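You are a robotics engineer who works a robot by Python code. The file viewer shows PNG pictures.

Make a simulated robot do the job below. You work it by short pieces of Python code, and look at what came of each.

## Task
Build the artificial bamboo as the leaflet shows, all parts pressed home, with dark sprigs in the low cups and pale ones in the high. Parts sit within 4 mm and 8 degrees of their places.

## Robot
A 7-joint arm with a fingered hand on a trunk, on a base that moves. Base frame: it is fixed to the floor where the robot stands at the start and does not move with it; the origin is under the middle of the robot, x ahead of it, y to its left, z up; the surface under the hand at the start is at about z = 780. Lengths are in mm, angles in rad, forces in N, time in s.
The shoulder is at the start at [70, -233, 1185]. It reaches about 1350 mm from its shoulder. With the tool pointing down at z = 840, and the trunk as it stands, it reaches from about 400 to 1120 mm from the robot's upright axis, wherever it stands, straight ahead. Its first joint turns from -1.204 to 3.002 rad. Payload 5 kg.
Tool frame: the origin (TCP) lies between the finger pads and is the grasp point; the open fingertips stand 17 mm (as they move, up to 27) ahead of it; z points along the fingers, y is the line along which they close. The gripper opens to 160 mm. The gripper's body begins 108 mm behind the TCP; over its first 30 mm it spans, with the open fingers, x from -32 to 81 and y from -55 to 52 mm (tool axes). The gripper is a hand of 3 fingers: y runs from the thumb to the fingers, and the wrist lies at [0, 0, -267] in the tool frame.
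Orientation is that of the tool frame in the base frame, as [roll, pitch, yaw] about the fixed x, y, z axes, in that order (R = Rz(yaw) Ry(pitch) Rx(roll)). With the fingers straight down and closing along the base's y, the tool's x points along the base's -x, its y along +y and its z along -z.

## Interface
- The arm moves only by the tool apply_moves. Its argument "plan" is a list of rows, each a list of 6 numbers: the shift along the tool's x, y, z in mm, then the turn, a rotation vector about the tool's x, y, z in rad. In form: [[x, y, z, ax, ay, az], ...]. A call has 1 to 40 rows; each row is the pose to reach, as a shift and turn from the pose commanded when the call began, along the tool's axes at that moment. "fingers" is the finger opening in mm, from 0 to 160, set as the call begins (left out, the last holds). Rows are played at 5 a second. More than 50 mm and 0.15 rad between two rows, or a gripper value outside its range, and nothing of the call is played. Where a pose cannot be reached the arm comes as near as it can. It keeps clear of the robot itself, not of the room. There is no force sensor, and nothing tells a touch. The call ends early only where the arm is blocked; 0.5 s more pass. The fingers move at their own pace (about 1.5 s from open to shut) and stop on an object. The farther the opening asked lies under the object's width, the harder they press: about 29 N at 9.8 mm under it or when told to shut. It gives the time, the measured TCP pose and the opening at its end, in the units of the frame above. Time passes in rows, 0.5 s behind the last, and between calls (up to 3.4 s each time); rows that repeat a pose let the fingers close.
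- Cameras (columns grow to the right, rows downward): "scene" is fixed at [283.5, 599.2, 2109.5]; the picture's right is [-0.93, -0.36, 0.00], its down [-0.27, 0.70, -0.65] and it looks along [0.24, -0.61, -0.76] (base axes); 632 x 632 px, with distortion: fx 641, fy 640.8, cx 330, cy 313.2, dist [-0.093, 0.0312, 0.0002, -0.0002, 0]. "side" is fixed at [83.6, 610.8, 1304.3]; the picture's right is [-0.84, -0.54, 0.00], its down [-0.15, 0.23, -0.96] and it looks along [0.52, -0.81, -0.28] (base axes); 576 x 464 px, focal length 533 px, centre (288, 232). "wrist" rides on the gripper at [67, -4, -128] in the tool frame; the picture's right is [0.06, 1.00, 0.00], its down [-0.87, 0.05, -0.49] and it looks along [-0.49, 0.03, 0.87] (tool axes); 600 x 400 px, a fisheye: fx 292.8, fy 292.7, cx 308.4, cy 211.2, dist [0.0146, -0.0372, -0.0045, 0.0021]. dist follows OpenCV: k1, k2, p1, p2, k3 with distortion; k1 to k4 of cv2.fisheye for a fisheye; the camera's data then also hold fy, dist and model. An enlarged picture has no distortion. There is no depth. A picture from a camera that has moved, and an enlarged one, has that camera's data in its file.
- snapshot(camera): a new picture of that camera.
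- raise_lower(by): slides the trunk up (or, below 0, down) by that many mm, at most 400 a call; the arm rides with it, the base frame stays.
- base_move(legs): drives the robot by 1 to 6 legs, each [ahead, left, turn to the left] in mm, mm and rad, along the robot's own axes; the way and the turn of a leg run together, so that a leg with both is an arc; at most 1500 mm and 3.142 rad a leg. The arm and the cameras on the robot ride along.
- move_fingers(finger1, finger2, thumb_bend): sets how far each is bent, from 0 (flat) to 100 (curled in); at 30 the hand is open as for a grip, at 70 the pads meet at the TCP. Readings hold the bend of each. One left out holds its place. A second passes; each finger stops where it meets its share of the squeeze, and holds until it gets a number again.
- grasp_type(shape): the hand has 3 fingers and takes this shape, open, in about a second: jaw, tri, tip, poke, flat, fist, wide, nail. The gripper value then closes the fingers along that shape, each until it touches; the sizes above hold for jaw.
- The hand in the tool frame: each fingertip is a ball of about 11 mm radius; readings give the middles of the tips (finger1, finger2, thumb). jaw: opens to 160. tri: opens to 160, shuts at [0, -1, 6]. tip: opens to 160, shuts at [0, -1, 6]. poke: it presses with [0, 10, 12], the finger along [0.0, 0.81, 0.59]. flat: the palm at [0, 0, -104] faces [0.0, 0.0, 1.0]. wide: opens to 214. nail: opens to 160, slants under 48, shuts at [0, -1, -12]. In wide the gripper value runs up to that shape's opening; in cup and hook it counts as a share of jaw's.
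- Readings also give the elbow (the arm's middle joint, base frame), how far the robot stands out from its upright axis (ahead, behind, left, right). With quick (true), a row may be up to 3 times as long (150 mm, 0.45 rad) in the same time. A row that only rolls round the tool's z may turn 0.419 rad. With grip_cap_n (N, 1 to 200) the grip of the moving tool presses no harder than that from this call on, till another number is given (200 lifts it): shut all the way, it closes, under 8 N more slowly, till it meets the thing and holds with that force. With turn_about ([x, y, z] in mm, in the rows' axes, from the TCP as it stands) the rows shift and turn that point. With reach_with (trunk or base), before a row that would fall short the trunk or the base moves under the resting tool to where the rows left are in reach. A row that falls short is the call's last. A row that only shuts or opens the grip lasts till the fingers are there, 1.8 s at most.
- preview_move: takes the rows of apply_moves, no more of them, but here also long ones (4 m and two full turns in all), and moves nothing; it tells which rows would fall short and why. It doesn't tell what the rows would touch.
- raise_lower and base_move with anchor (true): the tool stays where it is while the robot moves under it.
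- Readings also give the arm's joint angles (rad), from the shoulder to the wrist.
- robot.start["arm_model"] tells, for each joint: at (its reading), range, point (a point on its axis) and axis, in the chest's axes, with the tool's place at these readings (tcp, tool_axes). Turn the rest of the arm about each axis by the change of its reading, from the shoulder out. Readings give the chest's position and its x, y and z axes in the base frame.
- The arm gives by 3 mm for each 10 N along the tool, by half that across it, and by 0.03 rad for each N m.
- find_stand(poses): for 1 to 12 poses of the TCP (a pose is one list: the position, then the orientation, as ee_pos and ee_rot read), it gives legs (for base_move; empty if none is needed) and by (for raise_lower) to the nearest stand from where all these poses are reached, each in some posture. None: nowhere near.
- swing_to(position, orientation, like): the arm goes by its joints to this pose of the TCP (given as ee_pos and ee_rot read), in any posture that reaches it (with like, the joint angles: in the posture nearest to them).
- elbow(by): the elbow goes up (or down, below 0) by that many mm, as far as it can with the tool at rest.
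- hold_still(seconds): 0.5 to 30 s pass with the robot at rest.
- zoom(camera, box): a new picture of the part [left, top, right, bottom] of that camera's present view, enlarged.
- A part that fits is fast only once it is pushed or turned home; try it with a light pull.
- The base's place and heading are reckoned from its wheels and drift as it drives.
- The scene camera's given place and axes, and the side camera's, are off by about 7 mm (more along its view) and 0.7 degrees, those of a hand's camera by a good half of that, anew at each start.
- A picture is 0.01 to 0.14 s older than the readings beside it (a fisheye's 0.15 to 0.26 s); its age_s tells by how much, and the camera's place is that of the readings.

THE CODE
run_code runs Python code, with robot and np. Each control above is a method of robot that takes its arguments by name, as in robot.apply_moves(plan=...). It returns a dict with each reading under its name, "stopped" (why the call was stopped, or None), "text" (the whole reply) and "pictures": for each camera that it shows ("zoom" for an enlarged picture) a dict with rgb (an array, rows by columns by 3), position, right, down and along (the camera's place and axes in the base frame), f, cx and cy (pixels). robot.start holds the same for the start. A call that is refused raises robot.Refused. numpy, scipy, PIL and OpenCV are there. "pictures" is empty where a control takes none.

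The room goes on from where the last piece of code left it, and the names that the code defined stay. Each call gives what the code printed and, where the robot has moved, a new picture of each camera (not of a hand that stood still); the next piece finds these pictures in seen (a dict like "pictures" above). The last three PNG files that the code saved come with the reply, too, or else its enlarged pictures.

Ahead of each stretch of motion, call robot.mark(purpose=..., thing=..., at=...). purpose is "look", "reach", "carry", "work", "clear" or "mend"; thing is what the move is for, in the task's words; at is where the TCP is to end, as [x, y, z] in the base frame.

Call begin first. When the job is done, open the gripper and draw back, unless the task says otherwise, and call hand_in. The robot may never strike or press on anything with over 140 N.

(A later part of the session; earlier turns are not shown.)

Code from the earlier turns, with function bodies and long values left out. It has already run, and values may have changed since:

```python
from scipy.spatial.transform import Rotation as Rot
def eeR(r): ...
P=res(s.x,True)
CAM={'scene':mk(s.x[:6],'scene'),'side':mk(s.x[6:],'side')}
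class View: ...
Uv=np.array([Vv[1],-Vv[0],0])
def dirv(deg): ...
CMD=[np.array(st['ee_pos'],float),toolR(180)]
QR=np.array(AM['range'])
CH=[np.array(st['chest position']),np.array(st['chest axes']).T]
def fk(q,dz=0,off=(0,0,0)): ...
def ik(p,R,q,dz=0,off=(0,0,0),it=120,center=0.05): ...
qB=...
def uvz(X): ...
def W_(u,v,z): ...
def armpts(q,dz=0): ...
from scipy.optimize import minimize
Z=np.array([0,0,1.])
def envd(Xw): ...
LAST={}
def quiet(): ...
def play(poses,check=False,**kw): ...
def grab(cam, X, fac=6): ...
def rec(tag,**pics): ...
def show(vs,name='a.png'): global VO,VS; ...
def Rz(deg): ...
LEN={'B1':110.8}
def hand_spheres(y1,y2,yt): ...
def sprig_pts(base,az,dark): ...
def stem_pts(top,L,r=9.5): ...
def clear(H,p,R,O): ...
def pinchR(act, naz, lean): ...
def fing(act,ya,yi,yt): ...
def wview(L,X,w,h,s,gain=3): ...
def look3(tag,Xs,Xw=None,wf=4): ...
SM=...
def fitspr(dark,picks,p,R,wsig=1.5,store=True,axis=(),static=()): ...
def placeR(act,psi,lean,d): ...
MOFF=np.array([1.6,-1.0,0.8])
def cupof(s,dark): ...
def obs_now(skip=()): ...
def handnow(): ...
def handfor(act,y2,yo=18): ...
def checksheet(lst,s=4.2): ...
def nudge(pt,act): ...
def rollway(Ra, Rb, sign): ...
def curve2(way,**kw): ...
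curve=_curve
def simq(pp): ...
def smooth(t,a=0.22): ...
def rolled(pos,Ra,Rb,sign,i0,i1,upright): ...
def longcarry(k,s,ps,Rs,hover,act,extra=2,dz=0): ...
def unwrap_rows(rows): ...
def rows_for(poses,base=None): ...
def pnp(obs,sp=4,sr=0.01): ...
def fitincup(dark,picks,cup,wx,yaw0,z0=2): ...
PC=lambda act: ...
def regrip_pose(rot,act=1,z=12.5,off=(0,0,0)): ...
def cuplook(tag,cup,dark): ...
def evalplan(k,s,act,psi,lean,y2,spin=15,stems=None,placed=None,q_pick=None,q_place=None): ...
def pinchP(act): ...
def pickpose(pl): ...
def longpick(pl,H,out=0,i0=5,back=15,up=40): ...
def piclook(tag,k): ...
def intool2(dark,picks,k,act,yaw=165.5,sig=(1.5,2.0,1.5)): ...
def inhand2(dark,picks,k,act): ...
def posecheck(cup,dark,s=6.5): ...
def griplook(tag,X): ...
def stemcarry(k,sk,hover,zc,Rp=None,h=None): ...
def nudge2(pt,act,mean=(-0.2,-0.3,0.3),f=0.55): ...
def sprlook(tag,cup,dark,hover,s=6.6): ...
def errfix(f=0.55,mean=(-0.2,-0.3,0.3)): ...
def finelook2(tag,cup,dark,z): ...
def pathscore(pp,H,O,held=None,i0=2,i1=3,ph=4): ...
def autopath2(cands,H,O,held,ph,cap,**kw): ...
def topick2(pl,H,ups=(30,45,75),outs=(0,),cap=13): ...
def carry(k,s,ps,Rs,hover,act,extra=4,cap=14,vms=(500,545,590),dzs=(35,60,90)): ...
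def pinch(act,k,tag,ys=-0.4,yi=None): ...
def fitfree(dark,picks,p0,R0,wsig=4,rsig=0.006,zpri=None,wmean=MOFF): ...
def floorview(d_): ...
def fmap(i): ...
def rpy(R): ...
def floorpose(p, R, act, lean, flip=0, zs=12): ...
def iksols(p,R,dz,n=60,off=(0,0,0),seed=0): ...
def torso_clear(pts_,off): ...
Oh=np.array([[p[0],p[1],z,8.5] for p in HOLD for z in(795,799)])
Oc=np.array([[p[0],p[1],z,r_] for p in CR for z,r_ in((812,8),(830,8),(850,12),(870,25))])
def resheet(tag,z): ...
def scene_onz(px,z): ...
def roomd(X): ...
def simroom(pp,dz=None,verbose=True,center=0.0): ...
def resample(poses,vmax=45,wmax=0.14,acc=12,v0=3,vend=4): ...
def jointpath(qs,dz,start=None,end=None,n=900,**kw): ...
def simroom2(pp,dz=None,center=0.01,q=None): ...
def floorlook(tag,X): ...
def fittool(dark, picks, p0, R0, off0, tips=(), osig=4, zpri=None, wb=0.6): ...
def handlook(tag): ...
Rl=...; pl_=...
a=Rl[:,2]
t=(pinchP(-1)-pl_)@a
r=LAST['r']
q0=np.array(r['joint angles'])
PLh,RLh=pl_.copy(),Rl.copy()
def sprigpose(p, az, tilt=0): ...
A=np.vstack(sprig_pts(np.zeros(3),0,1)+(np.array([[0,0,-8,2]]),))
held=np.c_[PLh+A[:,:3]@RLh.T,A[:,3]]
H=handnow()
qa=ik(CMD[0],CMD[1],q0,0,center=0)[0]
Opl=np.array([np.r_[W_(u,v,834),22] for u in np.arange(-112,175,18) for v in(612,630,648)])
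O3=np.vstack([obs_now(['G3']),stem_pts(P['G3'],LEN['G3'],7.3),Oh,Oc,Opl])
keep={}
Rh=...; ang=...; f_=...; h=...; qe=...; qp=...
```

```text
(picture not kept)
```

```python
import inspect
print(list(keep.keys()))
print('QR',QR.round(2).tolist())
cupG=cupof('G2',1)
lv=RLh.T@np.array([0,0,-1.]);print('hand dir in sprig frame',lv,np.degrees(np.arctan2(lv[1],lv[0])))
H=handnow();O=obs_now()
for az in (110,117,124):
    h,Rh=sprigpose(cupG,az)
    Rs=Rh@RLh;print(az,'leaf az',np.degrees(np.arctan2(Rs[1,0],Rs[0,0])).round(1),'clear',round(clear(H,h+MOFF,Rh,O),1))
    for dz in (0,-150,-300):
        S=iksols(h,Rh,dz,n=30)
        print('  dz',dz,[(s[0].round(2).tolist(),round(s[1],2)) for s in sorted(S,key=lambda s:-s[1])[:3]])
print(LAST['r']['fingertips'],LAST['r']['bend'],LAST['r']['joint angles'])
```

```text
[(190, 45, 100), (190, 45, 20), (190, 60, 100), (190, 60, 20), (190, 80, 100), (190, 80, 20), (196, 45, 100), (196, 45, 20), (196, 60, 100), (196, 60, 20), (196, 80, 100), (196, 80, 20)]
QR [[-1.15, 2.97], [-0.4, 2.57], [-2.57, 2.57], [0.03, 2.51], [-1.47, 1.47], [-2.01, 2.01], [-3.0, 3.0]]
hand dir in sprig frame [1.   0.05 0.04] 3.024095263096222
110 leaf az 107.0 clear 3.8
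  dz 0 []
  dz -150 []
  dz -300 []
117 leaf az 114.0 clear 3.1
  dz 0 []
  dz -150 []
  dz -300 []
124 leaf az 121.0 clear 0.7
  dz 0 []
  dz -150 []
  dz -300 []
[[14.9, 79.4, 6.2], [-15.3, 8.8, 2.4], [0.3, -12.0, 4.4]] [36.0, 71.0, 69.0] [-0.503, 1.105, -1.103, 1.969, 1.26, -0.342, 1.703]
at 307 s; pictures: none, as the robot has not moved
```

```python
pp,h,Rh=keep[190,80,100]
print(len(pp),h,np.round(Rh,2))
robot.mark(purpose='mend',thing='dark sprig',at=[float(x) for x in h-Z*19])
r=play(pp,check=True);print(r['fingertips'],r['bend'])
X=P['G3']+Z*40+dirv(190)*15
L=look3('g3hov',X,P['G3']+Z*35,2.2)
pexp=h+MOFF+Rh@PLh;Rexp=Rh@RLh
vs=[View(L['side'],CAM['side'],X,90,120,6,gain=3),View(L['scene'],CAM['scene'],X,90,120,6,gain=3),wview(L,P['G3']+Z*35,100,120,6,2.8)]
for v in vs:
    v.circ(P['G3'],5.5,(255,0,255),n=12);v.dots(np.array([pexp+Rexp@SM[True][n_] for n_ in('L','R','M','top','sh','tip')]),(255,0,0),1.3)
show(vs)
```

```text
32 [648.72  52.96 909.08] [[ 0.08 -0.16  0.98]
 [-0.64  0.75  0.17]
 [-0.77 -0.64 -0.04]]
t 314.1 pos [650.3, 53.0, 908.8] -cmd [ 1.6  0.  -0.3] mrad [ 1. -2.  4.] gap 77.0 q [ 0.25  0.39 -1.18  2.17  0.79 -0.54 -2.22] elbow [330. 171. 780.] chest z 1293.0 
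[[14.9, 79.4, 6.2], [-14.9, 7.4, 2.8], [0.5, -12.5, 4.8]] [36.0, 71.0, 69.0]
at 314 s; pictures: scene, wrist, side, a.png
```

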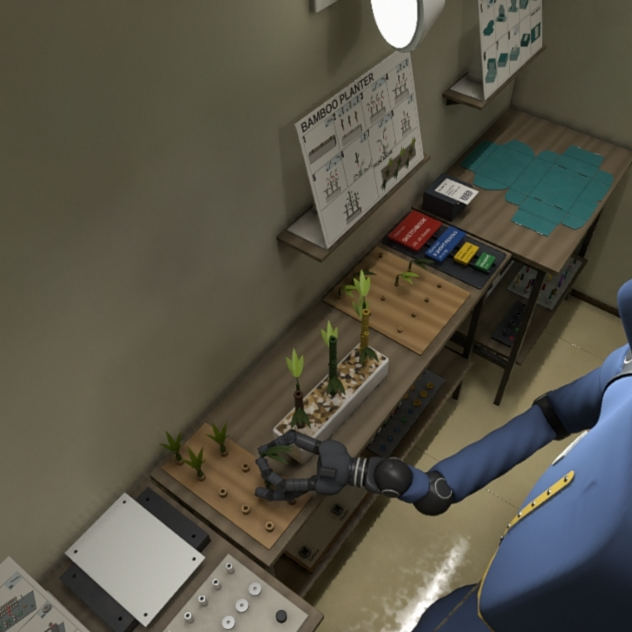

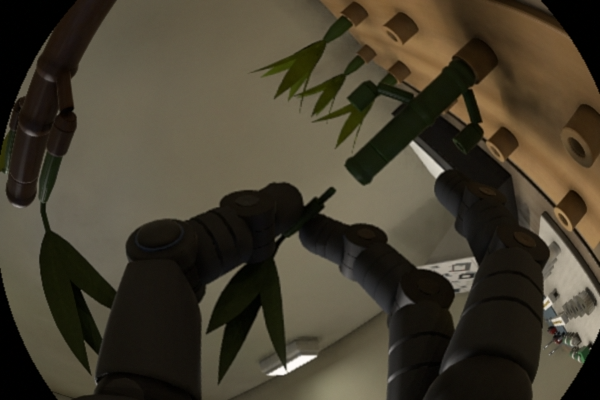

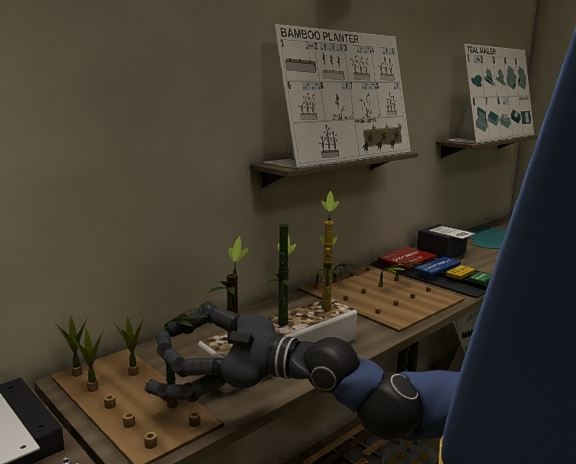

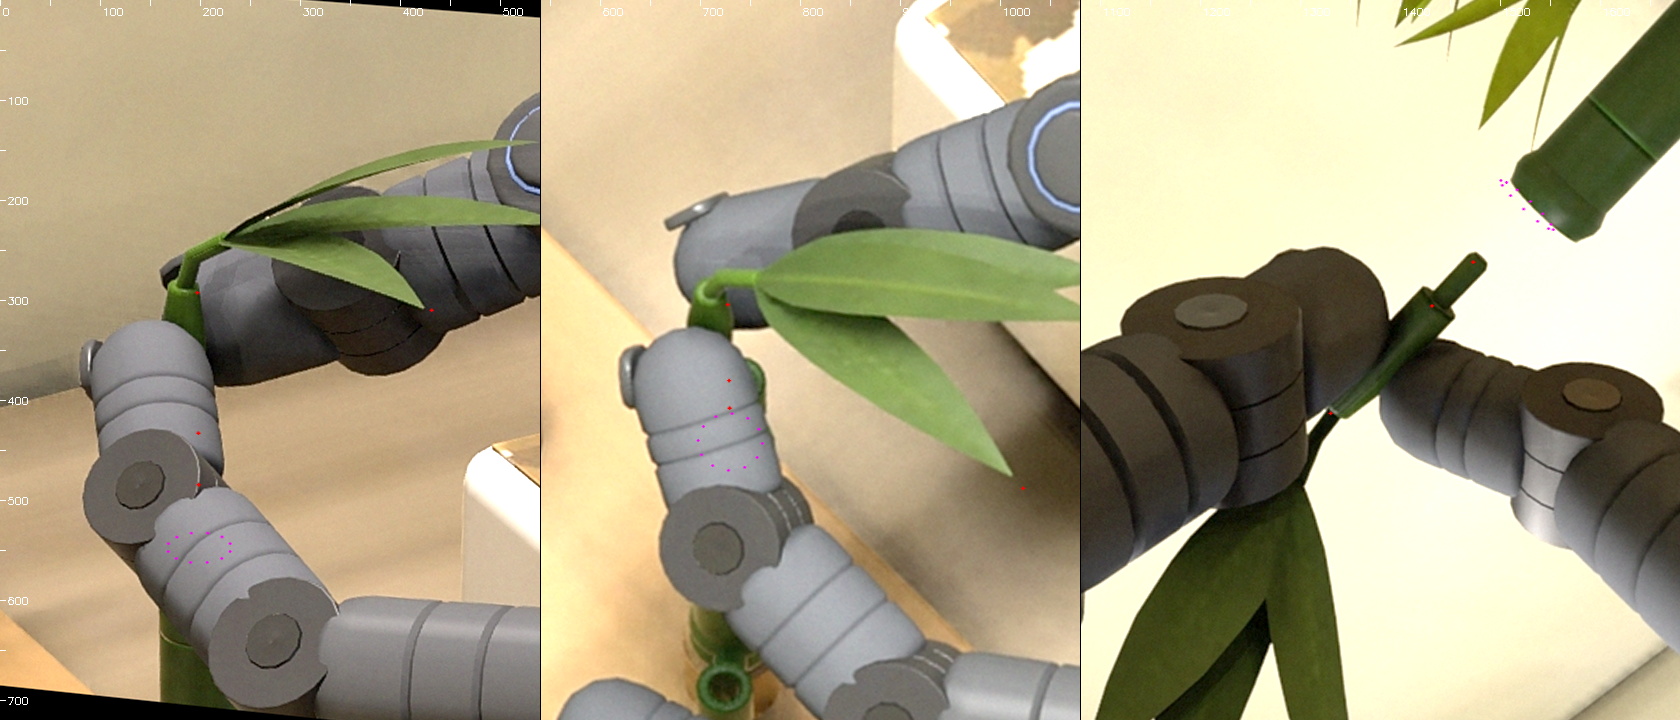

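```python
p2,R2=fitspr(True,{'top':[(182,287),(710,290),(1338,412)],'L':[(425,309),(1013,477)],'tip':[(1480,259)],'sh':[(1437,302)]},pexp,Rexp,wsig=4,store=False,static=[(P['G3'],(1542,209))])
print('shoulder - expected',p2-pexp,'tip - hole',p2+R2@SM[True]['tip']-P['G3'])
Xw=P['G3']+Z*12
Lw=rec('g3hov2',wrist=grab('wrist',Xw,5))
v=wview(Lw,Xw,60,60,14,3.2);v.circ(P['G3'],5.5,(255,0,255),n=12);v.dots(np.array([p2+R2@SM[True][n_] for n_ in('top','sh','tip')]),(255,0,0),1.3)
v2=View(L['side'],CAM['side'],P['G3']+Z*5,50,100,8.4,gain=3.5);v2.dots(np.array([P['G3']-Z*z+s_*7*CAM['side'][1][0] for z in range(0,50,5) for s_ in(-1,1)]),(255,0,255),1)
show([v,v2])
```

```text
res {'top0': [0.1, -1.8], 'top1': [0.2, 2.0]} wrist shift [ 3.1 -0.7  1.2]
   tip [656.56  58.03 895.29] +- [0.44 0.42 0.36] yaw -171.9 tilt (x,y) deg [-1.4 -0.3]
shoulder - expected [4.05 0.24 0.41] tip - hole [ 4.29  0.28 12.57]
at 314 s; pictures: a.png
```

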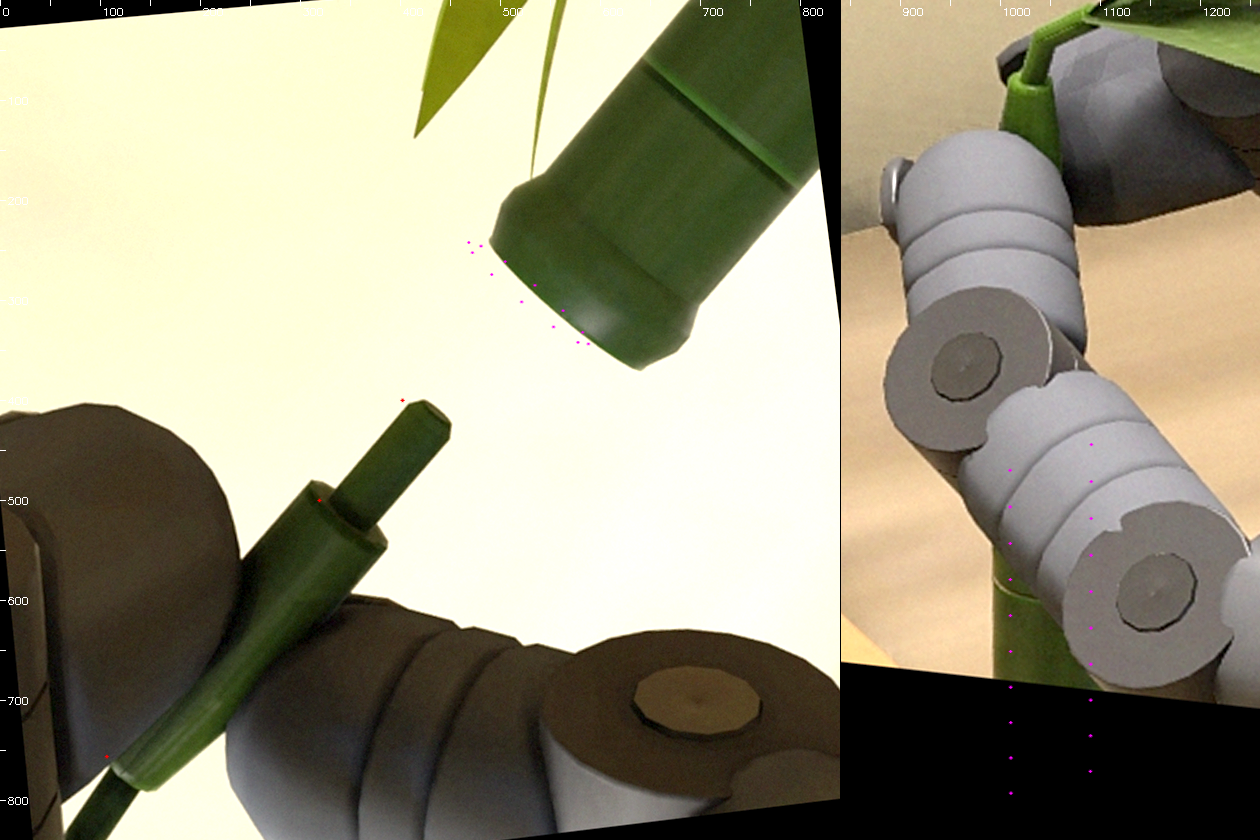

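```python
tip=p2+R2@SM[True]['tip'];d0=P['G3']-tip
H=handnow();O=obs_now();MO2=MOFF+np.array([3.0,0.2,0.4])
for dep in (5,7,8,9,10):
    c=CMD[0]+d0-Z*dep
    print(dep,round(clear(H,c+MO2,CMD[1],stem_pts(P['G3'],LEN['G3'],7.3)),1),round(clear(H,c+MO2,CMD[1],obs_now(['G3'])),1),round((envd(c+H[:,:3]@CMD[1].T)-H[:,3]).min()))
c=CMD[0].copy();R=CMD[1];dl=d0*[1,1,0]
robot.mark(purpose='mend',thing='dark sprig',at=[float(x) for x in c+d0-Z*8])
r=play([(c+dl*0.5-Z*3,R),(c+dl*0.9-Z*7,R),(c+dl-Z*10.5,R),(c+dl-Z*13.5,R),(c+dl-Z*15.5,R)])
L=look3('g3in',X,P['G3']+Z*12,4)
pe=p2+dl-Z*15.5
vs=[View(L['side'],CAM['side'],X-Z*15,70,100,7,gain=3),View(L['scene'],CAM['scene'],X-Z*15,70,100,7,gain=3),wview(L,P['G3']+Z*10,60,60,11.6,3.2)]
for v in vs[:2]:
    v.circ(P['G3'],5.5,(255,0,255),n=12);v.dots(np.array([pe+R2@SM[True][n_] for n_ in('L','R','M','top','sh','tip')]),(255,0,0),1.3)
show(vs)
```

```text
5 7.3 38.0 245
7 5.8 40.0 245
8 5.1 40.3 245
9 4.4 40.3 245
10 3.7 40.3 245
t 315.4 pos [644.3, 52.1, 893.7] -cmd [-0.1 -0.6  0.1] mrad [ 1. -2.  4.] gap 77.0 q [ 0.24  0.4  -1.19  2.15  0.79 -0.51 -2.21] elbow [332. 164. 777.] chest z 1293.0
at 315 s; pictures: scene, wrist, side, a.png
```

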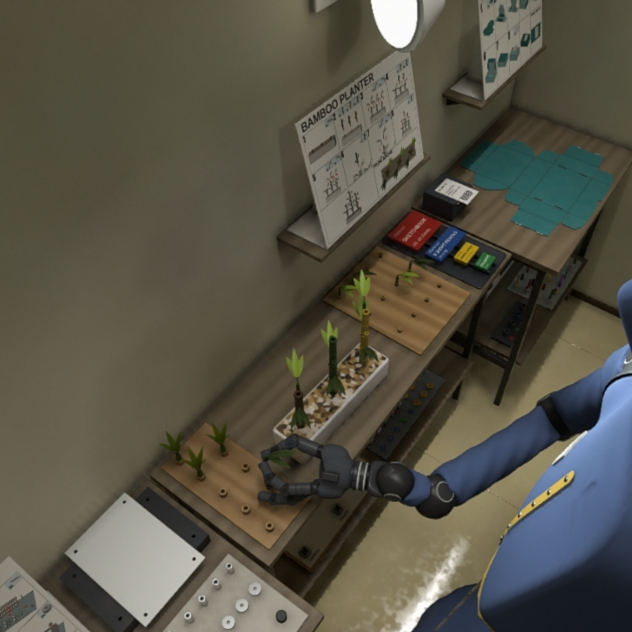

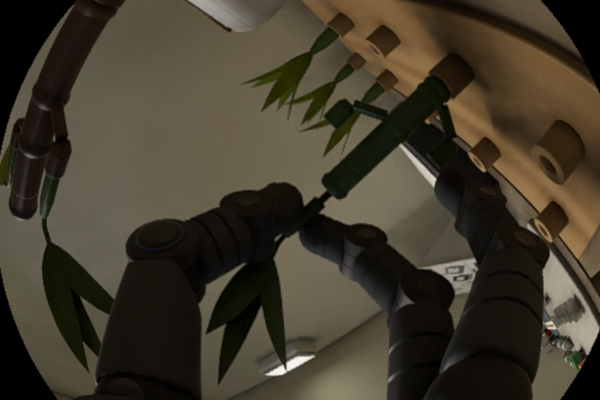

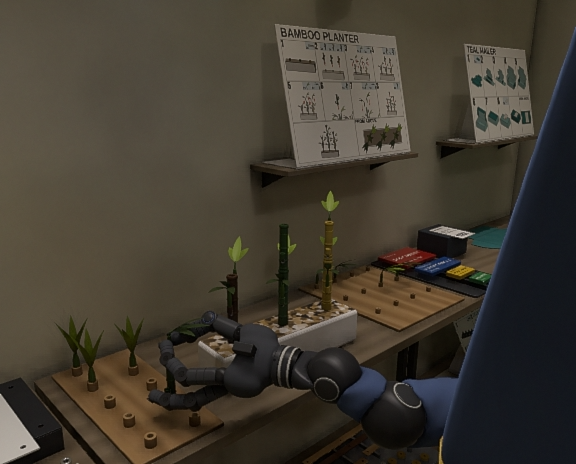

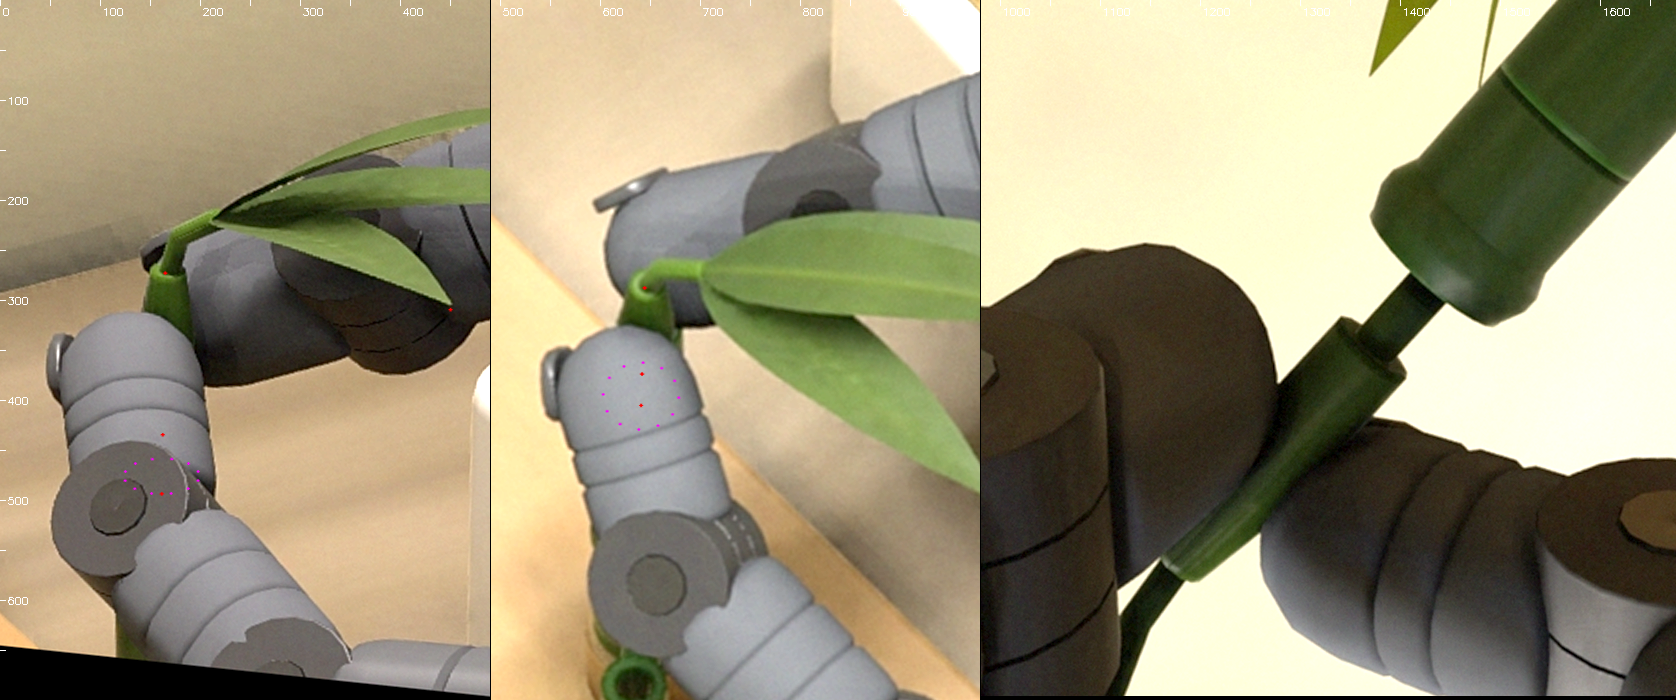

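```python
c=CMD[0].copy();R=CMD[1]
r=play([(c-Z*2.5,R),(c-Z*4.7,R),(c-Z*6.2,R)])
robot.mark(purpose='mend',thing='dark sprig',at=[float(x) for x in CMD[0]])
fing(-1,17,None,18)
L=look3('g3rel',X,P['G3']+Z*25,2.6)
pe=p2+dl-Z*21.7
vs=[View(L['side'],CAM['side'],X-Z*5,90,100,6.5,gain=3),View(L['scene'],CAM['scene'],X-Z*5,90,100,6.5,gain=3),wview(L,P['G3']+Z*20,80,100,6.5,3.2)]
for v in vs[:2]:
    v.circ(P['G3'],5.5,(255,0,255),n=12);v.dots(np.array([pe+R2@SM[True][n_] for n_ in('L','R','M','top','sh','tip')]),(255,0,0),1.3)
show(vs)
```

```text
t 316.3 pos [645.9, 53.3, 888.6] -cmd [1.5 0.6 1.2] mrad [ 1. -2.  4.] gap 77.0 q [ 0.24  0.4  -1.19  2.14  0.78 -0.49 -2.2 ] elbow [328. 164. 784.] chest z 1293.0 
tips [[14.9, 79.4, 6.2], [-15.9, 17.5, 5.7], [-0.9, -20.2, 5.3]] [36.0, 67.0, 66.0] 84.8 None
at 317 s; pictures: scene, wrist, side, a.png
```

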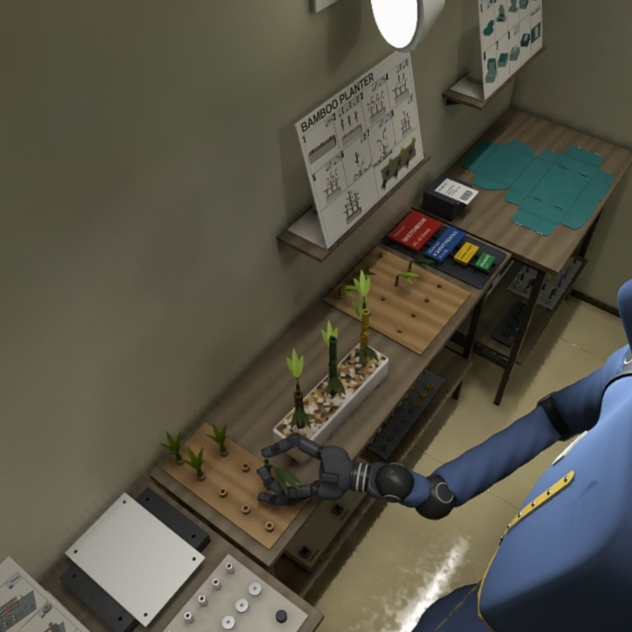

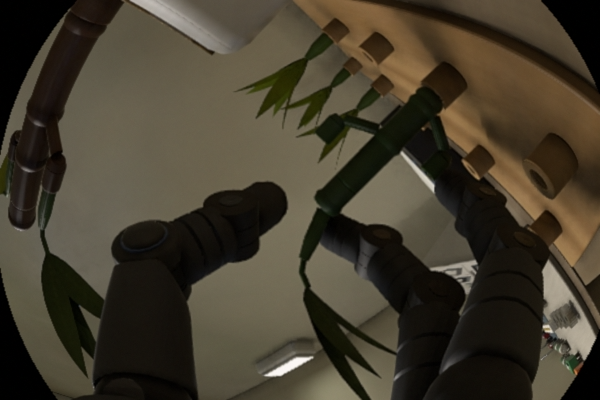

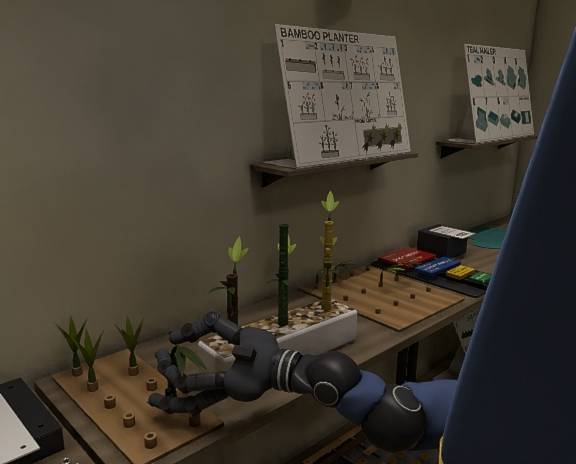

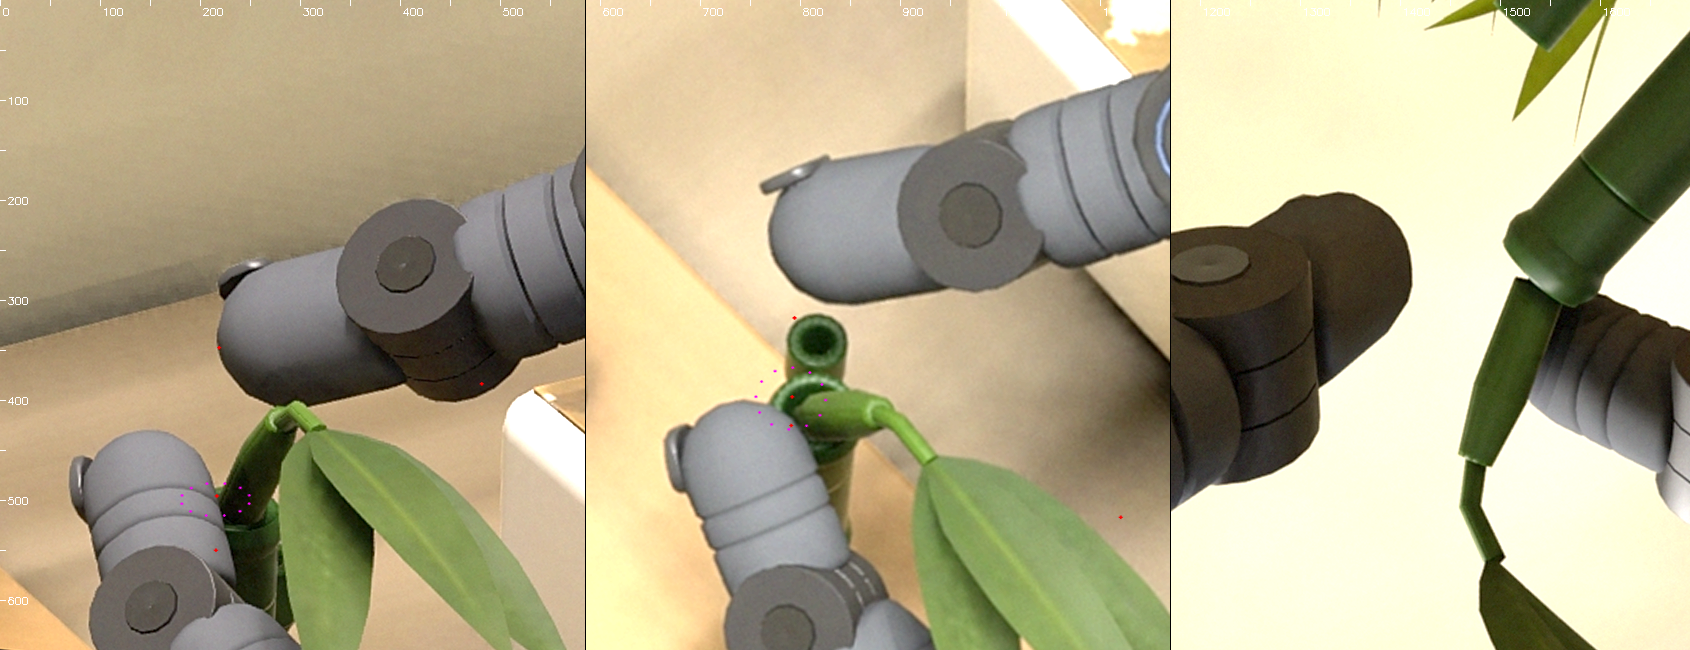

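```python
X=P['G3']+Z*5+dirv(150)*35
L=rec('g3rel2',side=grab('side',X,4.2),scene=grab('scene',X,6),wrist=grab('wrist',P['G3']+Z*18+dirv(150)*30,1.7))
vs=[View(L['side'],CAM['side'],X-Z*15,110,140,5,gain=3),View(L['scene'],CAM['scene'],X-Z*15,110,140,5,gain=3),wview(L,P['G3']+Z*18+dirv(150)*30,110,140,5,3.2)]
show(vs)
```

```text
at 317 s; pictures: a.png
```

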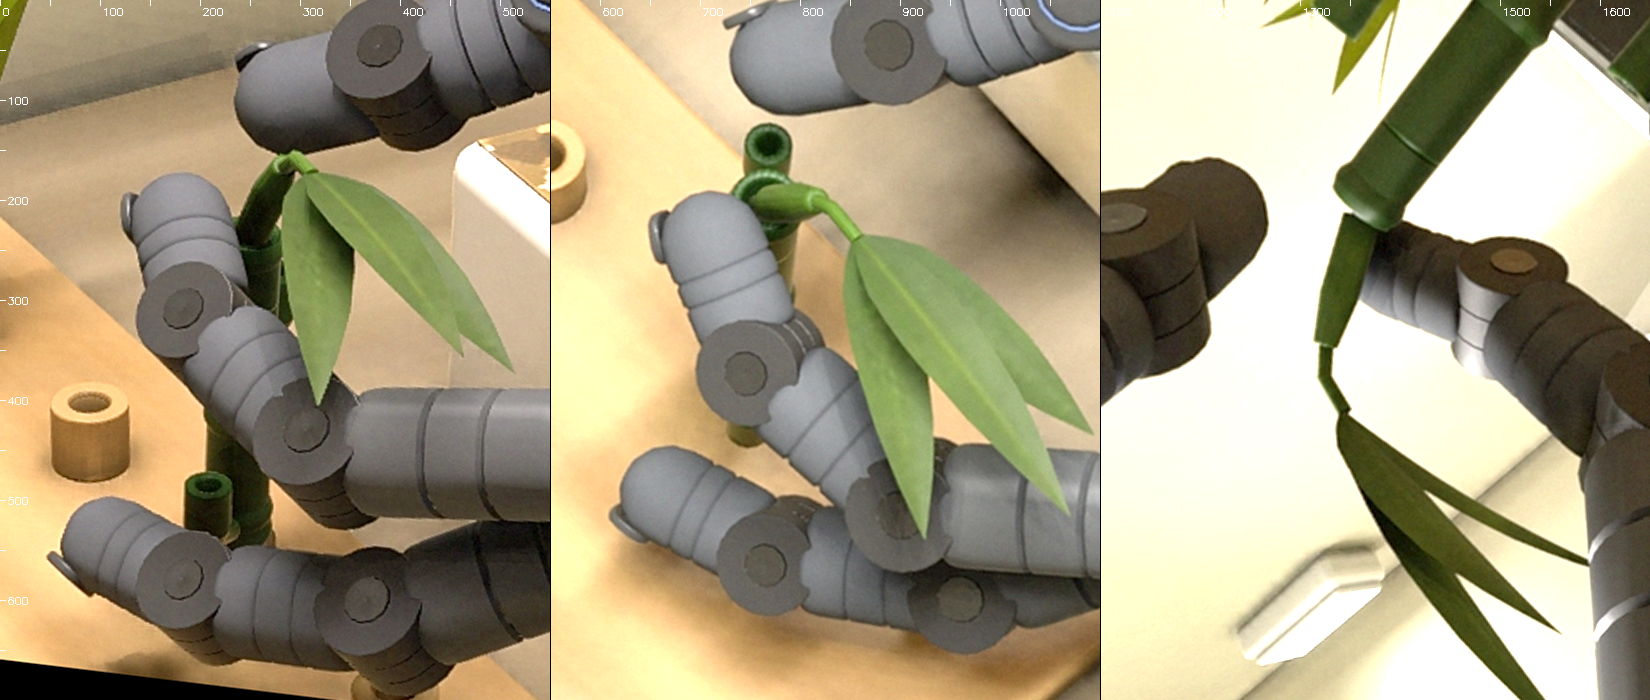

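```python
R0_=Rz(150)@Rot.from_euler('y',33,degrees=True).as_matrix()
p3,R3=fitspr(True,{'top':[(286,163),(815,200),(1327,344)],'J':[(310,175),(858,238),(1345,412)],'L':[(318,403),(924,539)],'M':[(462,355),(1069,515)],'R':[(513,372),(1093,434)]},P['G3']+np.array([-3,1,0]),R0_,wsig=4,store=False)
print('sh',p3-P['G3'],'axis',R3[:,2],'tilt',np.degrees(np.arccos(R3[2,2])),'az',np.degrees(np.arctan2(R3[1,2],R3[0,2])))
for n_ in 'LMR': print(n_,(p3+R3@SM[True][n_]).round(1))
def sprig_world(p,R,dark=True):
    S,lv=sprig_pts(np.zeros(3),0,dark);A=np.vstack([S,lv]);return np.c_[p+A[:,:3]@R.T,A[:,3]],len(S)
SW,ns=sprig_world(p3,R3)
r=LAST['r'];H=handnow()
c=CMD[0]+MO2;R=CMD[1]
print('in tool: body',((SW[:ns,:3]-c)@R).round(1))
for n_ in 'LMR': print(n_,((p3+R3@SM[True][n_]-c)@R).round(1))
print('clear body',clear(H,c,R,SW[:ns]),'leaves',clear(H,c,R,SW[ns:]))
for y2 in (17.5,25,35,45,55,65,79):
    for yt in (20,45):
        H_=hand_spheres(79.4,y2,yt)
        print(y2,yt,[ (round(clear(H_,c-R[:,2]*b,R,SW[:ns])),round(clear(H_,c-R[:,2]*b,R,SW[ns:])),round(clear(H_,c-R[:,2]*b,R,stem_pts(P['G3']+[-3,1,0],LEN['G3'],7.3)))) for b in (0,10,20,30,45,60,80,100)])
```

```text
res {'top0': [-2.5, -0.5], 'top2': [-4.0, -0.2], 'J3': [2.8, 2.2], 'J4': [3.0, 5.8], 'J5': [3.3, 0.2]} wrist shift [-1.6 -4.5 -2.1]
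   tip [651.62  57.41 876.84] +- [0.3  0.45 0.45] yaw 156.7 tilt (x,y) deg [-30.7   9.1]
sh [-5.93  1.22  2.27] axis [-0.54  0.16  0.83] tilt 34.00521693350723 az 163.567366333929
L [578.3 106.8 891.8]
M [553.8  93.5 906.9]
R [563.6  68.9 889.6]
in tool: body [[ -4.3   7.1  -2.9]
 [ -8.2   5.4  -5.5]
 [-12.1   3.8  -8.2]
 [-16.    2.2 -10.9]
 [-19.9   0.5 -13.6]]
L [-43.1  50.5 -60.2]
M [-48.1  34.8 -87.3]
R [-18.3  25.8 -81.1]
clear body 4.157688468937046 leaves 2.3107556575271113
17.5 20 [(4, 2, 4), (1, 7, 5), (2, 8, 9), (7, 10, 16), (18, 8, 28), (31, 0, 41), (50, -5, 60), (70, 8, 79)]
17.5 45 [(4, 2, 4), (1, 7, 5), (2, 8, 9), (7, 10, 16), (18, 8, 28), (31, 0, 41), (50, -5, 60), (70, 8, 79)]
25 20 [(10, 4, 7), (8, 10, 7), (9, 11, 10), (13, 13, 16), (23, 10, 28), (35, 5, 41), (53, -7, 60), (71, 5, 79)]
25 45 [(10, 4, 7), (8, 10, 7), (9, 11, 10), (13, 13, 16), (23, 10, 28), (35, 5, 41), (53, -7, 60), (71, 5, 79)]
35 20 [(15, 6, 9), (14, 12, 7), (15, 15, 10), (18, 14, 16), (26, 12, 28), (38, 10, 41), (55, -1, 60), (74, 6, 79)]
35 45 [(18, 6, 9), (17, 12, 7), (19, 15, 10), (22, 14, 16), (30, 12, 28), (41, 10, 41), (57, -1, 60), (75, 6, 79)]
45 20 [(15, 8, 9), (14, 13, 7), (15, 17, 10), (18, 16, 16), (26, 13, 28), (38, 14, 41), (55, 8, 60), (74, 12, 79)]
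45 45 [(27, 8, 9), (26, 13, 7), (28, 17, 10), (31, 16, 16), (38, 13, 28), (47, 14, 41), (62, 8, 60), (79, 12, 79)]
55 20 [(15, 9, 9), (14, 15, 7), (15, 20, 10), (18, 19, 16), (26, 17, 28), (38, 16, 41), (55, 17, 60), (74, 20, 79)]
55 45 [(37, 9, 9), (36, 15, 7), (37, 20, 10), (38, 19, 16), (44, 17, 28), (52, 16, 41), (66, 17, 60), (83, 20, 79)]
65 20 [(15, 10, 9), (14, 15, 7), (15, 22, 10), (18, 23, 16), (26, 22, 28), (38, 19, 41), (55, 22, 60), (74, 29, 79)]
65 45 [(39, 10, 9), (37, 15, 7), (37, 22, 10), (38, 23, 16), (44, 22, 28), (52, 19, 41), (66, 22, 60), (83, 29, 79)]
79 20 [(15, 9, 9), (14, 14, 7), (15, 20, 10), (18, 23, 16), (26, 26, 28), (38, 27, 41), (55, 29, 60), (74, 40, 79)]
79 45 [(39, 9, 9), (37, 14, 7), (37, 20, 10), (38, 25, 16), (44, 30, 28), (52, 27, 41), (66, 29, 60), (83, 40, 79)]
at 317 s; pictures: none, as the robot has not moved
```

```python
MOFF_old=MOFF.copy();MOFF=MO2.copy();print(MOFF)
dz=LAST['r']['chest position'][2]-CH[0][2];print('dz',dz)
def tiltgrip(p,R,act,psi,lean,z=12):
    Rg=R@pinchR(act,psi,-lean*np.sign(psi));return p+R@np.array([0.3,0,z])-Rg@pinchP(act)-MOFF,Rg
g,Rg=tiltgrip(p3,R3,-1,-124,0)
print(g,Rg.round(2))
Sg=iksols(g,Rg,dz,n=50)
for s in sorted(Sg,key=lambda s:-s[1]): print('grasp',s[0].round(2),round(s[1],2),'elbow',uvz(s[2][3]).round())
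Rh=placeR(-1,-124,0,1);hs=cupG+Z*12-Rh@pinchP(-1)-MOFF
Ss=iksols(hs,Rh,dz,n=50)
for s in sorted(Ss,key=lambda s:-s[1]): print('seat',s[0].round(2),round(s[1],2),'elbow',uvz(s[2][3]).round())
print(qB)
Ho=handfor(-1,46);ST=stem_pts(P['G3']+[-3,1,0],LEN['G3'],7.3)
print([ (round(clear(Ho,g+MOFF-Rg[:,2]*b,Rg,SW[:ns]),1),round(clear(Ho,g+MOFF-Rg[:,2]*b,Rg,SW[ns:]),1),round(clear(Ho,g+MOFF-Rg[:,2]*b,Rg,ST),1)) for b in (0,10,20,30,45,60)], clear(handfor(-1,46,10),g+MOFF,Rg,ST), clear(Ho,g+MOFF,Rg,obs_now(['G3'])))
```

```text
[ 4.6 -0.8  1.2]
dz -0.599999999999909
[627.15  64.63 892.39] [[-0.76  0.29  0.58]
 [ 0.27  0.96 -0.12]
 [-0.59  0.06 -0.8 ]]
grasp [ 1.93 -0.11 -2.15  2.13 -1.21 -0.54  2.27] 0.26 elbow [  57.  551. 1469.]
grasp [ 0.69  0.23 -1.23  2.16  0.39 -1.95 -0.63] 0.06 elbow [242. 386. 874.]
grasp [ 0.24 -0.14 -0.59  2.15 -0.81 -1.99 -0.23] 0.02 elbow [ 45. 186. 764.]
grasp [ 0.92  0.26 -1.51  2.15  0.83 -1.99 -0.77] 0.02 elbow [257. 465. 962.]
seat [ 2.25  0.44 -2.27  2.15 -0.91  0.26  2.06] 0.29 elbow [ 362.  442. 1602.]
[ 1.96  0.13 -2.02  1.69 -1.14  0.34  2.6 ]
[(6.3, 15.5, 10.2), (6.2, 11.7, 18.3), (7.4, 8.9, 27.2), (12.7, 6.6, 36.5), (24.5, 11.3, 50.6), (38.0, 22.2, 65.0)] 5.919179082771653 30.37438415893477
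at 317 s; pictures: none, as the robot has not moved
```

```python
qnow=np.array(LAST['r']['joint angles']);qG=sorted(Sg,key=lambda s:-s[1])[0][0]
Oall=np.vstack([obs_now(['G3']),ST,SW,[np.r_[np.array(c_)+Z*0,32] for c_ in ((863,82,880),(799,98,880),(780,25,880))]])
Hw=hand_spheres(79.4,55,30)
def evalQ(Q,H,O,step=1):
    out=[]
    for q in Q[::step]:
        S,r_,p,R=armpts(q,dz);a=(np.linalg.norm(S[:20,None]-O[None,:,:3],axis=2)-r_[:20,None]-O[None,:,3]).min()
        out.append((clear(H,p+MOFF,R,O),a,(roomd(S)-r_).min(),(envd(p+H[:,:3]@R.T)-H[:,3]).min()))
    return np.array(out)
c=CMD[0].copy();R=CMD[1]
qa=ik(c-R[:,2]*60+Z*0,R,qnow,dz,it=30,center=0)[0];print('back 60',qa)
for b in (60,100,140):
    qb=ik(g-Rg[:,2]*b,Rg,qG,dz,it=30,center=0.02);print('pre',b,qb[0],round(qb[1],1),round(qb[2],2))
qb=ik(g-Rg[:,2]*80,Rg,qG,dz,it=30,center=0.02)[0]
for t in np.linspace(0,1,11):
    q=qa+(qb-qa)*t;p,Rr,pts,_=fk(q,dz);print(round(t,1),p.round(),'z',Rr[:,2].round(2),'x',Rr[:,0].round(2),'elbow',uvz(pts[3]).round(),evalQ([q],Hw,Oall).round())
```

```text
back 60 [ 0.16  0.45 -1.21  2.23  0.84 -0.46 -2.27]
pre 60 [ 2.04 -0.14 -2.11  2.22 -1.22 -0.46  2.38] 0.0 0.25
pre 100 [ 2.12 -0.16 -2.07  2.28 -1.22 -0.4   2.45] 0.0 0.23
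pre 140 [ 2.2  -0.16 -2.02  2.34 -1.22 -0.34  2.5 ] 0.0 0.18
0.0 [585.  42. 890.] z [ 0.98  0.17 -0.04] x [ 0.08 -0.64 -0.77] elbow [359. 118. 781.] [[ 16.  53.  17. 293.]]
0.1 [598. 162. 984.] z [0.89 0.44 0.1 ] x [ 0.25 -0.29 -0.92] elbow [327. 216. 797.] [[ 38.  50. 108. 305.]]
0.2 [ 569.  272. 1057.] z [0.72 0.67 0.17] x [ 0.22  0.02 -0.98] elbow [294. 310. 832.] [[111. 134. 125. 354.]]
0.3 [ 511.  361. 1093.] z [0.49 0.86 0.15] x [ 0.03  0.16 -0.99] elbow [262. 396. 888.] [[190. 116.  71. 409.]]
0.4 [ 444.  420. 1089.] z [0.27 0.96 0.02] x [-0.23  0.09 -0.97] elbow [229. 470. 960.] [[221.  50.  99. 476.]]
0.5 [ 388.  443. 1048.] z [ 0.09  0.98 -0.19] x [-0.46 -0.13 -0.88] elbow [ 196.  527. 1047.] [[244.  21. 146. 522.]]
0.6 [360. 427. 986.] z [ 0.    0.89 -0.45] x [-0.64 -0.35 -0.69] elbow [ 163.  566. 1144.] [[254.  38. 101. 528.]]
0.7 [371. 372. 923.] z [ 0.03  0.71 -0.7 ] x [-0.78 -0.42 -0.46] elbow [ 130.  584. 1248.] [[229. 123.  60. 522.]]
0.8 [420. 287. 885.] z [ 0.16  0.46 -0.87] x [-0.9  -0.29 -0.32] elbow [  97.  581. 1352.] [[150. 181.  48. 489.]]
0.9 [497. 182. 892.] z [ 0.36  0.17 -0.92] x [-0.93 -0.02 -0.37] elbow [  65.  557. 1454.] [[ 63. 109.  76. 418.]]
1.0 [581.  74. 957.] z [ 0.58 -0.12 -0.8 ] x [-0.76  0.27 -0.59] elbow [  33.  514. 1547.] [[ 29.  71. 142. 303.]]
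at 317 s; pictures: none, as the robot has not moved
```

```python
Osm=np.vstack([Oall[Oall[:,3]>2],Oall[Oall[:,3]<=2][::4]+[0,0,0,4]])
def segQ(qs,n=12): return np.vstack([np.linspace(a,b,n) for a,b in zip(qs,qs[1:])])
def pcost(qs,show=False):
    Q=segQ(qs);E=evalQ(Q,Hw,Osm);F=[fk(q,dz) for q in Q];Pp=np.array([f[0] for f in F]);Wp=np.array([f[2][5] for f in F])
    RR=Rot.from_matrix([f[1] for f in F]);ang=(RR[1:]*RR[:-1].inv()).magnitude().sum()
    Lt=np.linalg.norm(np.diff(Pp,axis=0),axis=1).sum();Lw=np.linalg.norm(np.diff(Wp,axis=0),axis=1).sum()
    pen=(np.maximum(0,45-E[1:-1,0])**2).sum()*0.3+(np.maximum(0,70-E[:,1])**2).sum()*0.3+(np.maximum(0,45-E[:,2])**2).sum()*0.3
    mg=np.minimum(Q-QR[:,0],QR[:,1]-Q).min();pen+=max(0,0.18-mg)**2*1e5
    J=sum(np.abs(b-a).max() for a,b in zip(qs,qs[1:]))
    if show:
        for q,f,e in list(zip(Q,F,E))[::2]: print(q.round(2),f[0].round(),'z',f[1][:,2].round(2),'elbow',uvz(f[2][3]).round(),e.round())
        print('tool',round(Lt),'wrist',round(Lw),'ang',round(ang,2),'J',round(J,2),'pen',round(pen),'mg',round(mg,2))
    return Lt+0.5*Lw+100*ang+60*J+pen
c=CMD[0].copy();R=CMD[1]
# first leg by rows: back out and rise
way=[(c-R[:,2]*45+Z*0,R),(c-R[:,2]*105+Z*45+np.array([0,25,0]),R),(c-R[:,2]*105+Z*130+np.array([0,40,0]),R)]
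pp1=curve(way,rad=[25,40],v0=4,vend=10)
print(len(pp1),[ (round(clear(Hw,p+MOFF,R_,SW)),round(clear(Hw,p+MOFF,R_,Oall))) for p,R_ in pp1])
mm,cl,em,Q,el=simroom2(pp1);print(mm,cl,em,Q[-1],uvz(el))
```

```text
9 [(14, 7), (19, 14), (9, 9), (3, 3), (17, 17), (20, 20), (35, 35), (50, 50), (60, 60)]
0.045124220654594094 14.867896395443267 9.522480896651426e-13 [ 0.09  0.25 -1.17  2.47  0.96 -0.64 -2.7 ] [250.36  86.63 744.14]
at 317 s; pictures: none, as the robot has not moved
```

```python
import time
Hw=hand_spheres(79.4,70,30)
Onear=np.vstack([SW,ST]);Ofar=np.vstack([obs_now(['G3']),[np.r_[np.array(c_),32] for c_ in ((863,82,880),(799,98,880),(780,25,880))]])
Ofar=Ofar[np.linalg.norm(Ofar[:,:3]-P['G3'],axis=1)<300]
print([round(clear(hand_spheres(79.4,y,20+ (y-17.5)/52.5*10),CMD[0]+MOFF,CMD[1],Onear),1) for y in (17.5,25,35,50,70)],clear(Hw,CMD[0]+MOFF,CMD[1],Ofar))
def leg1(x):
    c=CMD[0];R=CMD[1];a=c+x[:3]*10;b=c+x[3:6]*10;Ra=Rot.from_rotvec(x[6:9]*0.1).as_matrix()@R;Rb=Rot.from_rotvec(x[9:12]*0.1).as_matrix()@R
    out=[]
    for t in np.linspace(0,1,15)[1:]:
        w1,w2=2*t*(1-t),t*t
        out.append((c+w1*(a-c)+w2*(b-c),Rot.from_rotvec((w1*x[6:9]+w2*x[9:12])*0.1).as_matrix()@R))
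    return out
def c1(x,show=False):
    ps=leg1(x);q=qnow.copy();pen=0;Lt=0;prev=CMD[0];rows=[]
    for i,(p,R_) in enumerate(ps):
        Lt+=np.linalg.norm(p-prev);prev=p
        a=clear(Hw,p+MOFF,R_,Onear);b=clear(Hw,p+MOFF,R_,Ofar);need=min(8+Lt*0.12,18) if i<13 else 45
        pen+=max(0,need-a)**2+max(0,(20 if i<13 else 40)-b)**2+max(0,25-((p[2]+Hw[:,:3]@R_[2]-Hw[:,3]).min()-803))**2*0.3
        if i%2==1:
            q,e,m_,pts_=ik(p,R_,q,dz,it=4,center=0);S,r_,_,_=armpts(q,dz);rd=(roomd(S)-r_)[:20].min();pen+=max(0,0.2-m_)**2*1e4+max(0,35-rd)**2*0.5+e*e
            rows.append((p.round(),round(a),round(b),round(m_,2),round(rd),q.round(2)))
    if show:
        for r_ in rows: print(*r_)
    return pen*2+Lt+np.linalg.norm(x[9:12])*8,q
t0=time.time();best=None
for x0 in ([-4,4,0,-4,9,13,0,0,0,0,0,0],[-5,2,0,-7,5,12,0,1,0,0,4,0],[-2,5,0,0,12,12,2,0,0,6,0,0]):
    s=minimize(lambda x:c1(x)[0],np.array(x0,float),method='L-BFGS-B',options=dict(maxfun=700,eps=1e-2))
    print(round(s.fun),s.x.round(1),round(time.time()-t0))
    if best is None or s.fun<best.fun: best=s
x1=best.x;c1(x1,True)
```

```text
[2.3, 4.1, 6.2, 8.5, 9.0] 32.41952054205499
119 [-5.6  7.4  7.8 -4.9  6.2  5.8  9.9 -2.  -1.8 -0.  -0.  -0. ] 53
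143 [-6.1  6.5  7.3 -4.9  5.1  6.1  8.6  0.6 -5.2  0.6  1.7 -1.9] 104
115 [-7.1  6.4  7.6 -5.7  5.8  6.  10.9 -1.5 -4.5  0.  -0.   0. ] 157
[626.  70. 907.] 14 35 0.38 71 [ 0.15  0.28 -1.18  2.14  0.92 -0.39 -2.13]
[611.  83. 923.] 15 38 0.38 89 [ 0.09  0.2  -1.18  2.14  1.   -0.31 -2.08]
[599.  95. 935.] 22 46 0.37 105 [ 0.06  0.14 -1.19  2.14  1.04 -0.27 -2.07]
[591. 103. 944.] 30 51 0.36 117 [ 0.05  0.13 -1.2   2.16  1.05 -0.27 -2.11]
[586. 108. 949.] 38 52 0.33 124 [ 0.06  0.15 -1.21  2.18  1.04 -0.3  -2.19]
[585. 111. 950.] 43 49 0.29 128 [ 0.1   0.2  -1.22  2.22  0.99 -0.39 -2.32]
[588. 110. 948.] 45 46 0.25 130 [ 0.16  0.27 -1.23  2.27  0.92 -0.54 -2.49]
at 317 s; pictures: none, as the robot has not moved
```

```python
x1=np.array([-4.2,3.6,3.6,-5.2,6.2,7.0,3.6,-0.3,-1.2,6,-0.5,-2.5]);v,qa=c1(x1,True);print(v,qa)
Osm=np.vstack([Oall[Oall[:,3]>2][::2]+[0,0,0,1],Oall[Oall[:,3]<=2][::7]+[0,0,0,5]]);print(len(Osm))
def segQ(qs,n=9): return np.vstack([np.linspace(a,b,n) for a,b in zip(qs,qs[1:])])
qb=ik(g-Rg[:,2]*95,Rg,qG,dz,it=30,center=0.02)[0]
# a via posture: elbow level at the right, tool along the shoulder-wrist line
t0=time.time()
qm0=(qa+qb)/2;qm0[5]=0.6
s=minimize(lambda x:pcost([qa,x,qb]),qm0,method='L-BFGS-B',options=dict(maxfun=400,eps=3e-3));print(s.fun,time.time()-t0)
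qm=s.x;pcost([qa,qm,qb],True)
```

```text
[633.  63. 898.] 10 33 0.36 65 [ 0.2   0.36 -1.18  2.15  0.84 -0.47 -2.18]
[623.  72. 908.] 13 30 0.36 75 [ 0.16  0.31 -1.18  2.16  0.88 -0.44 -2.17]
[614.  82. 918.] 13 30 0.35 86 [ 0.13  0.26 -1.19  2.16  0.93 -0.4  -2.16]
[607.  91. 928.] 19 34 0.35 98 [ 0.1   0.22 -1.19  2.17  0.97 -0.37 -2.15]
[601.  99. 938.] 26 41 0.34 109 [ 0.08  0.17 -1.19  2.17  1.01 -0.35 -2.14]
[596. 107. 948.] 33 49 0.35 121 [ 0.05  0.12 -1.19  2.17  1.05 -0.32 -2.13]
[592. 115. 957.] 40 57 0.35 133 [ 0.03  0.07 -1.19  2.16  1.08 -0.29 -2.12]
337.45413813169085 [ 0.03  0.07 -1.19  2.16  1.08 -0.29 -2.12]
231
1978.3929522001856 22.88700580596924
[ 0.03  0.07 -1.19  2.16  1.08 -0.29 -2.12] [592. 115. 957.] z [ 1.   -0.08  0.04] elbow [147.  58. 732.] [ 36.  46. 107. 310.]
[ 0.4   0.27 -1.37  2.21  0.75 -0.19 -1.54] [ 583.  206. 1096.] z [0.82 0.39 0.43] elbow [262. 245. 789.] [ 94. 122. 177. 330.]
[ 0.77  0.48 -1.54  2.25  0.41 -0.08 -0.96] [ 520.  248. 1105.] z [0.46 0.81 0.37] elbow [373. 381. 923.] [115. 119. 107. 371.]
[ 1.13  0.68 -1.71  2.29  0.08  0.02 -0.38] [ 482.  192. 1041.] z [0.2  0.98 0.  ] elbow [ 475.  434. 1094.] [ 85.  68. 184. 325.]
[ 1.5   0.89 -1.89  2.33 -0.25  0.13  0.19] [472.  48. 992.] z [ 0.12  0.9  -0.42] elbow [ 563.  399. 1254.] [ 44.  67. 140. 233.]
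[ 1.57  0.76 -1.91  2.33 -0.38  0.06  0.47] [467.  78. 970.] z [ 0.06  0.83 -0.56] elbow [ 510.  452. 1283.] [ 57.  78. 109. 252.]
[ 1.73  0.5  -1.96  2.31 -0.62 -0.07  1.04] [466. 104. 931.] z [ 0.03  0.59 -0.81] elbow [ 387.  528. 1360.] [ 62.  84.  79. 313.]
[ 1.88  0.24 -2.    2.3  -0.86 -0.21  1.6 ] [492.  95. 915.] z [ 0.17  0.27 -0.95] elbow [ 248.  555. 1448.] [ 48.  84.  84. 382.]
[ 2.03 -0.02 -2.05  2.28 -1.1  -0.34  2.16] [543.  78. 940.] z [ 0.43 -0.02 -0.9 ] elbow [ 102.  533. 1529.] [ 38.  79. 125. 348.]
tool 722 wrist 713 ang 4.34 J 4.56 pen 192 mg 0.18
at 317 s; pictures: none, as the robot has not moved
```

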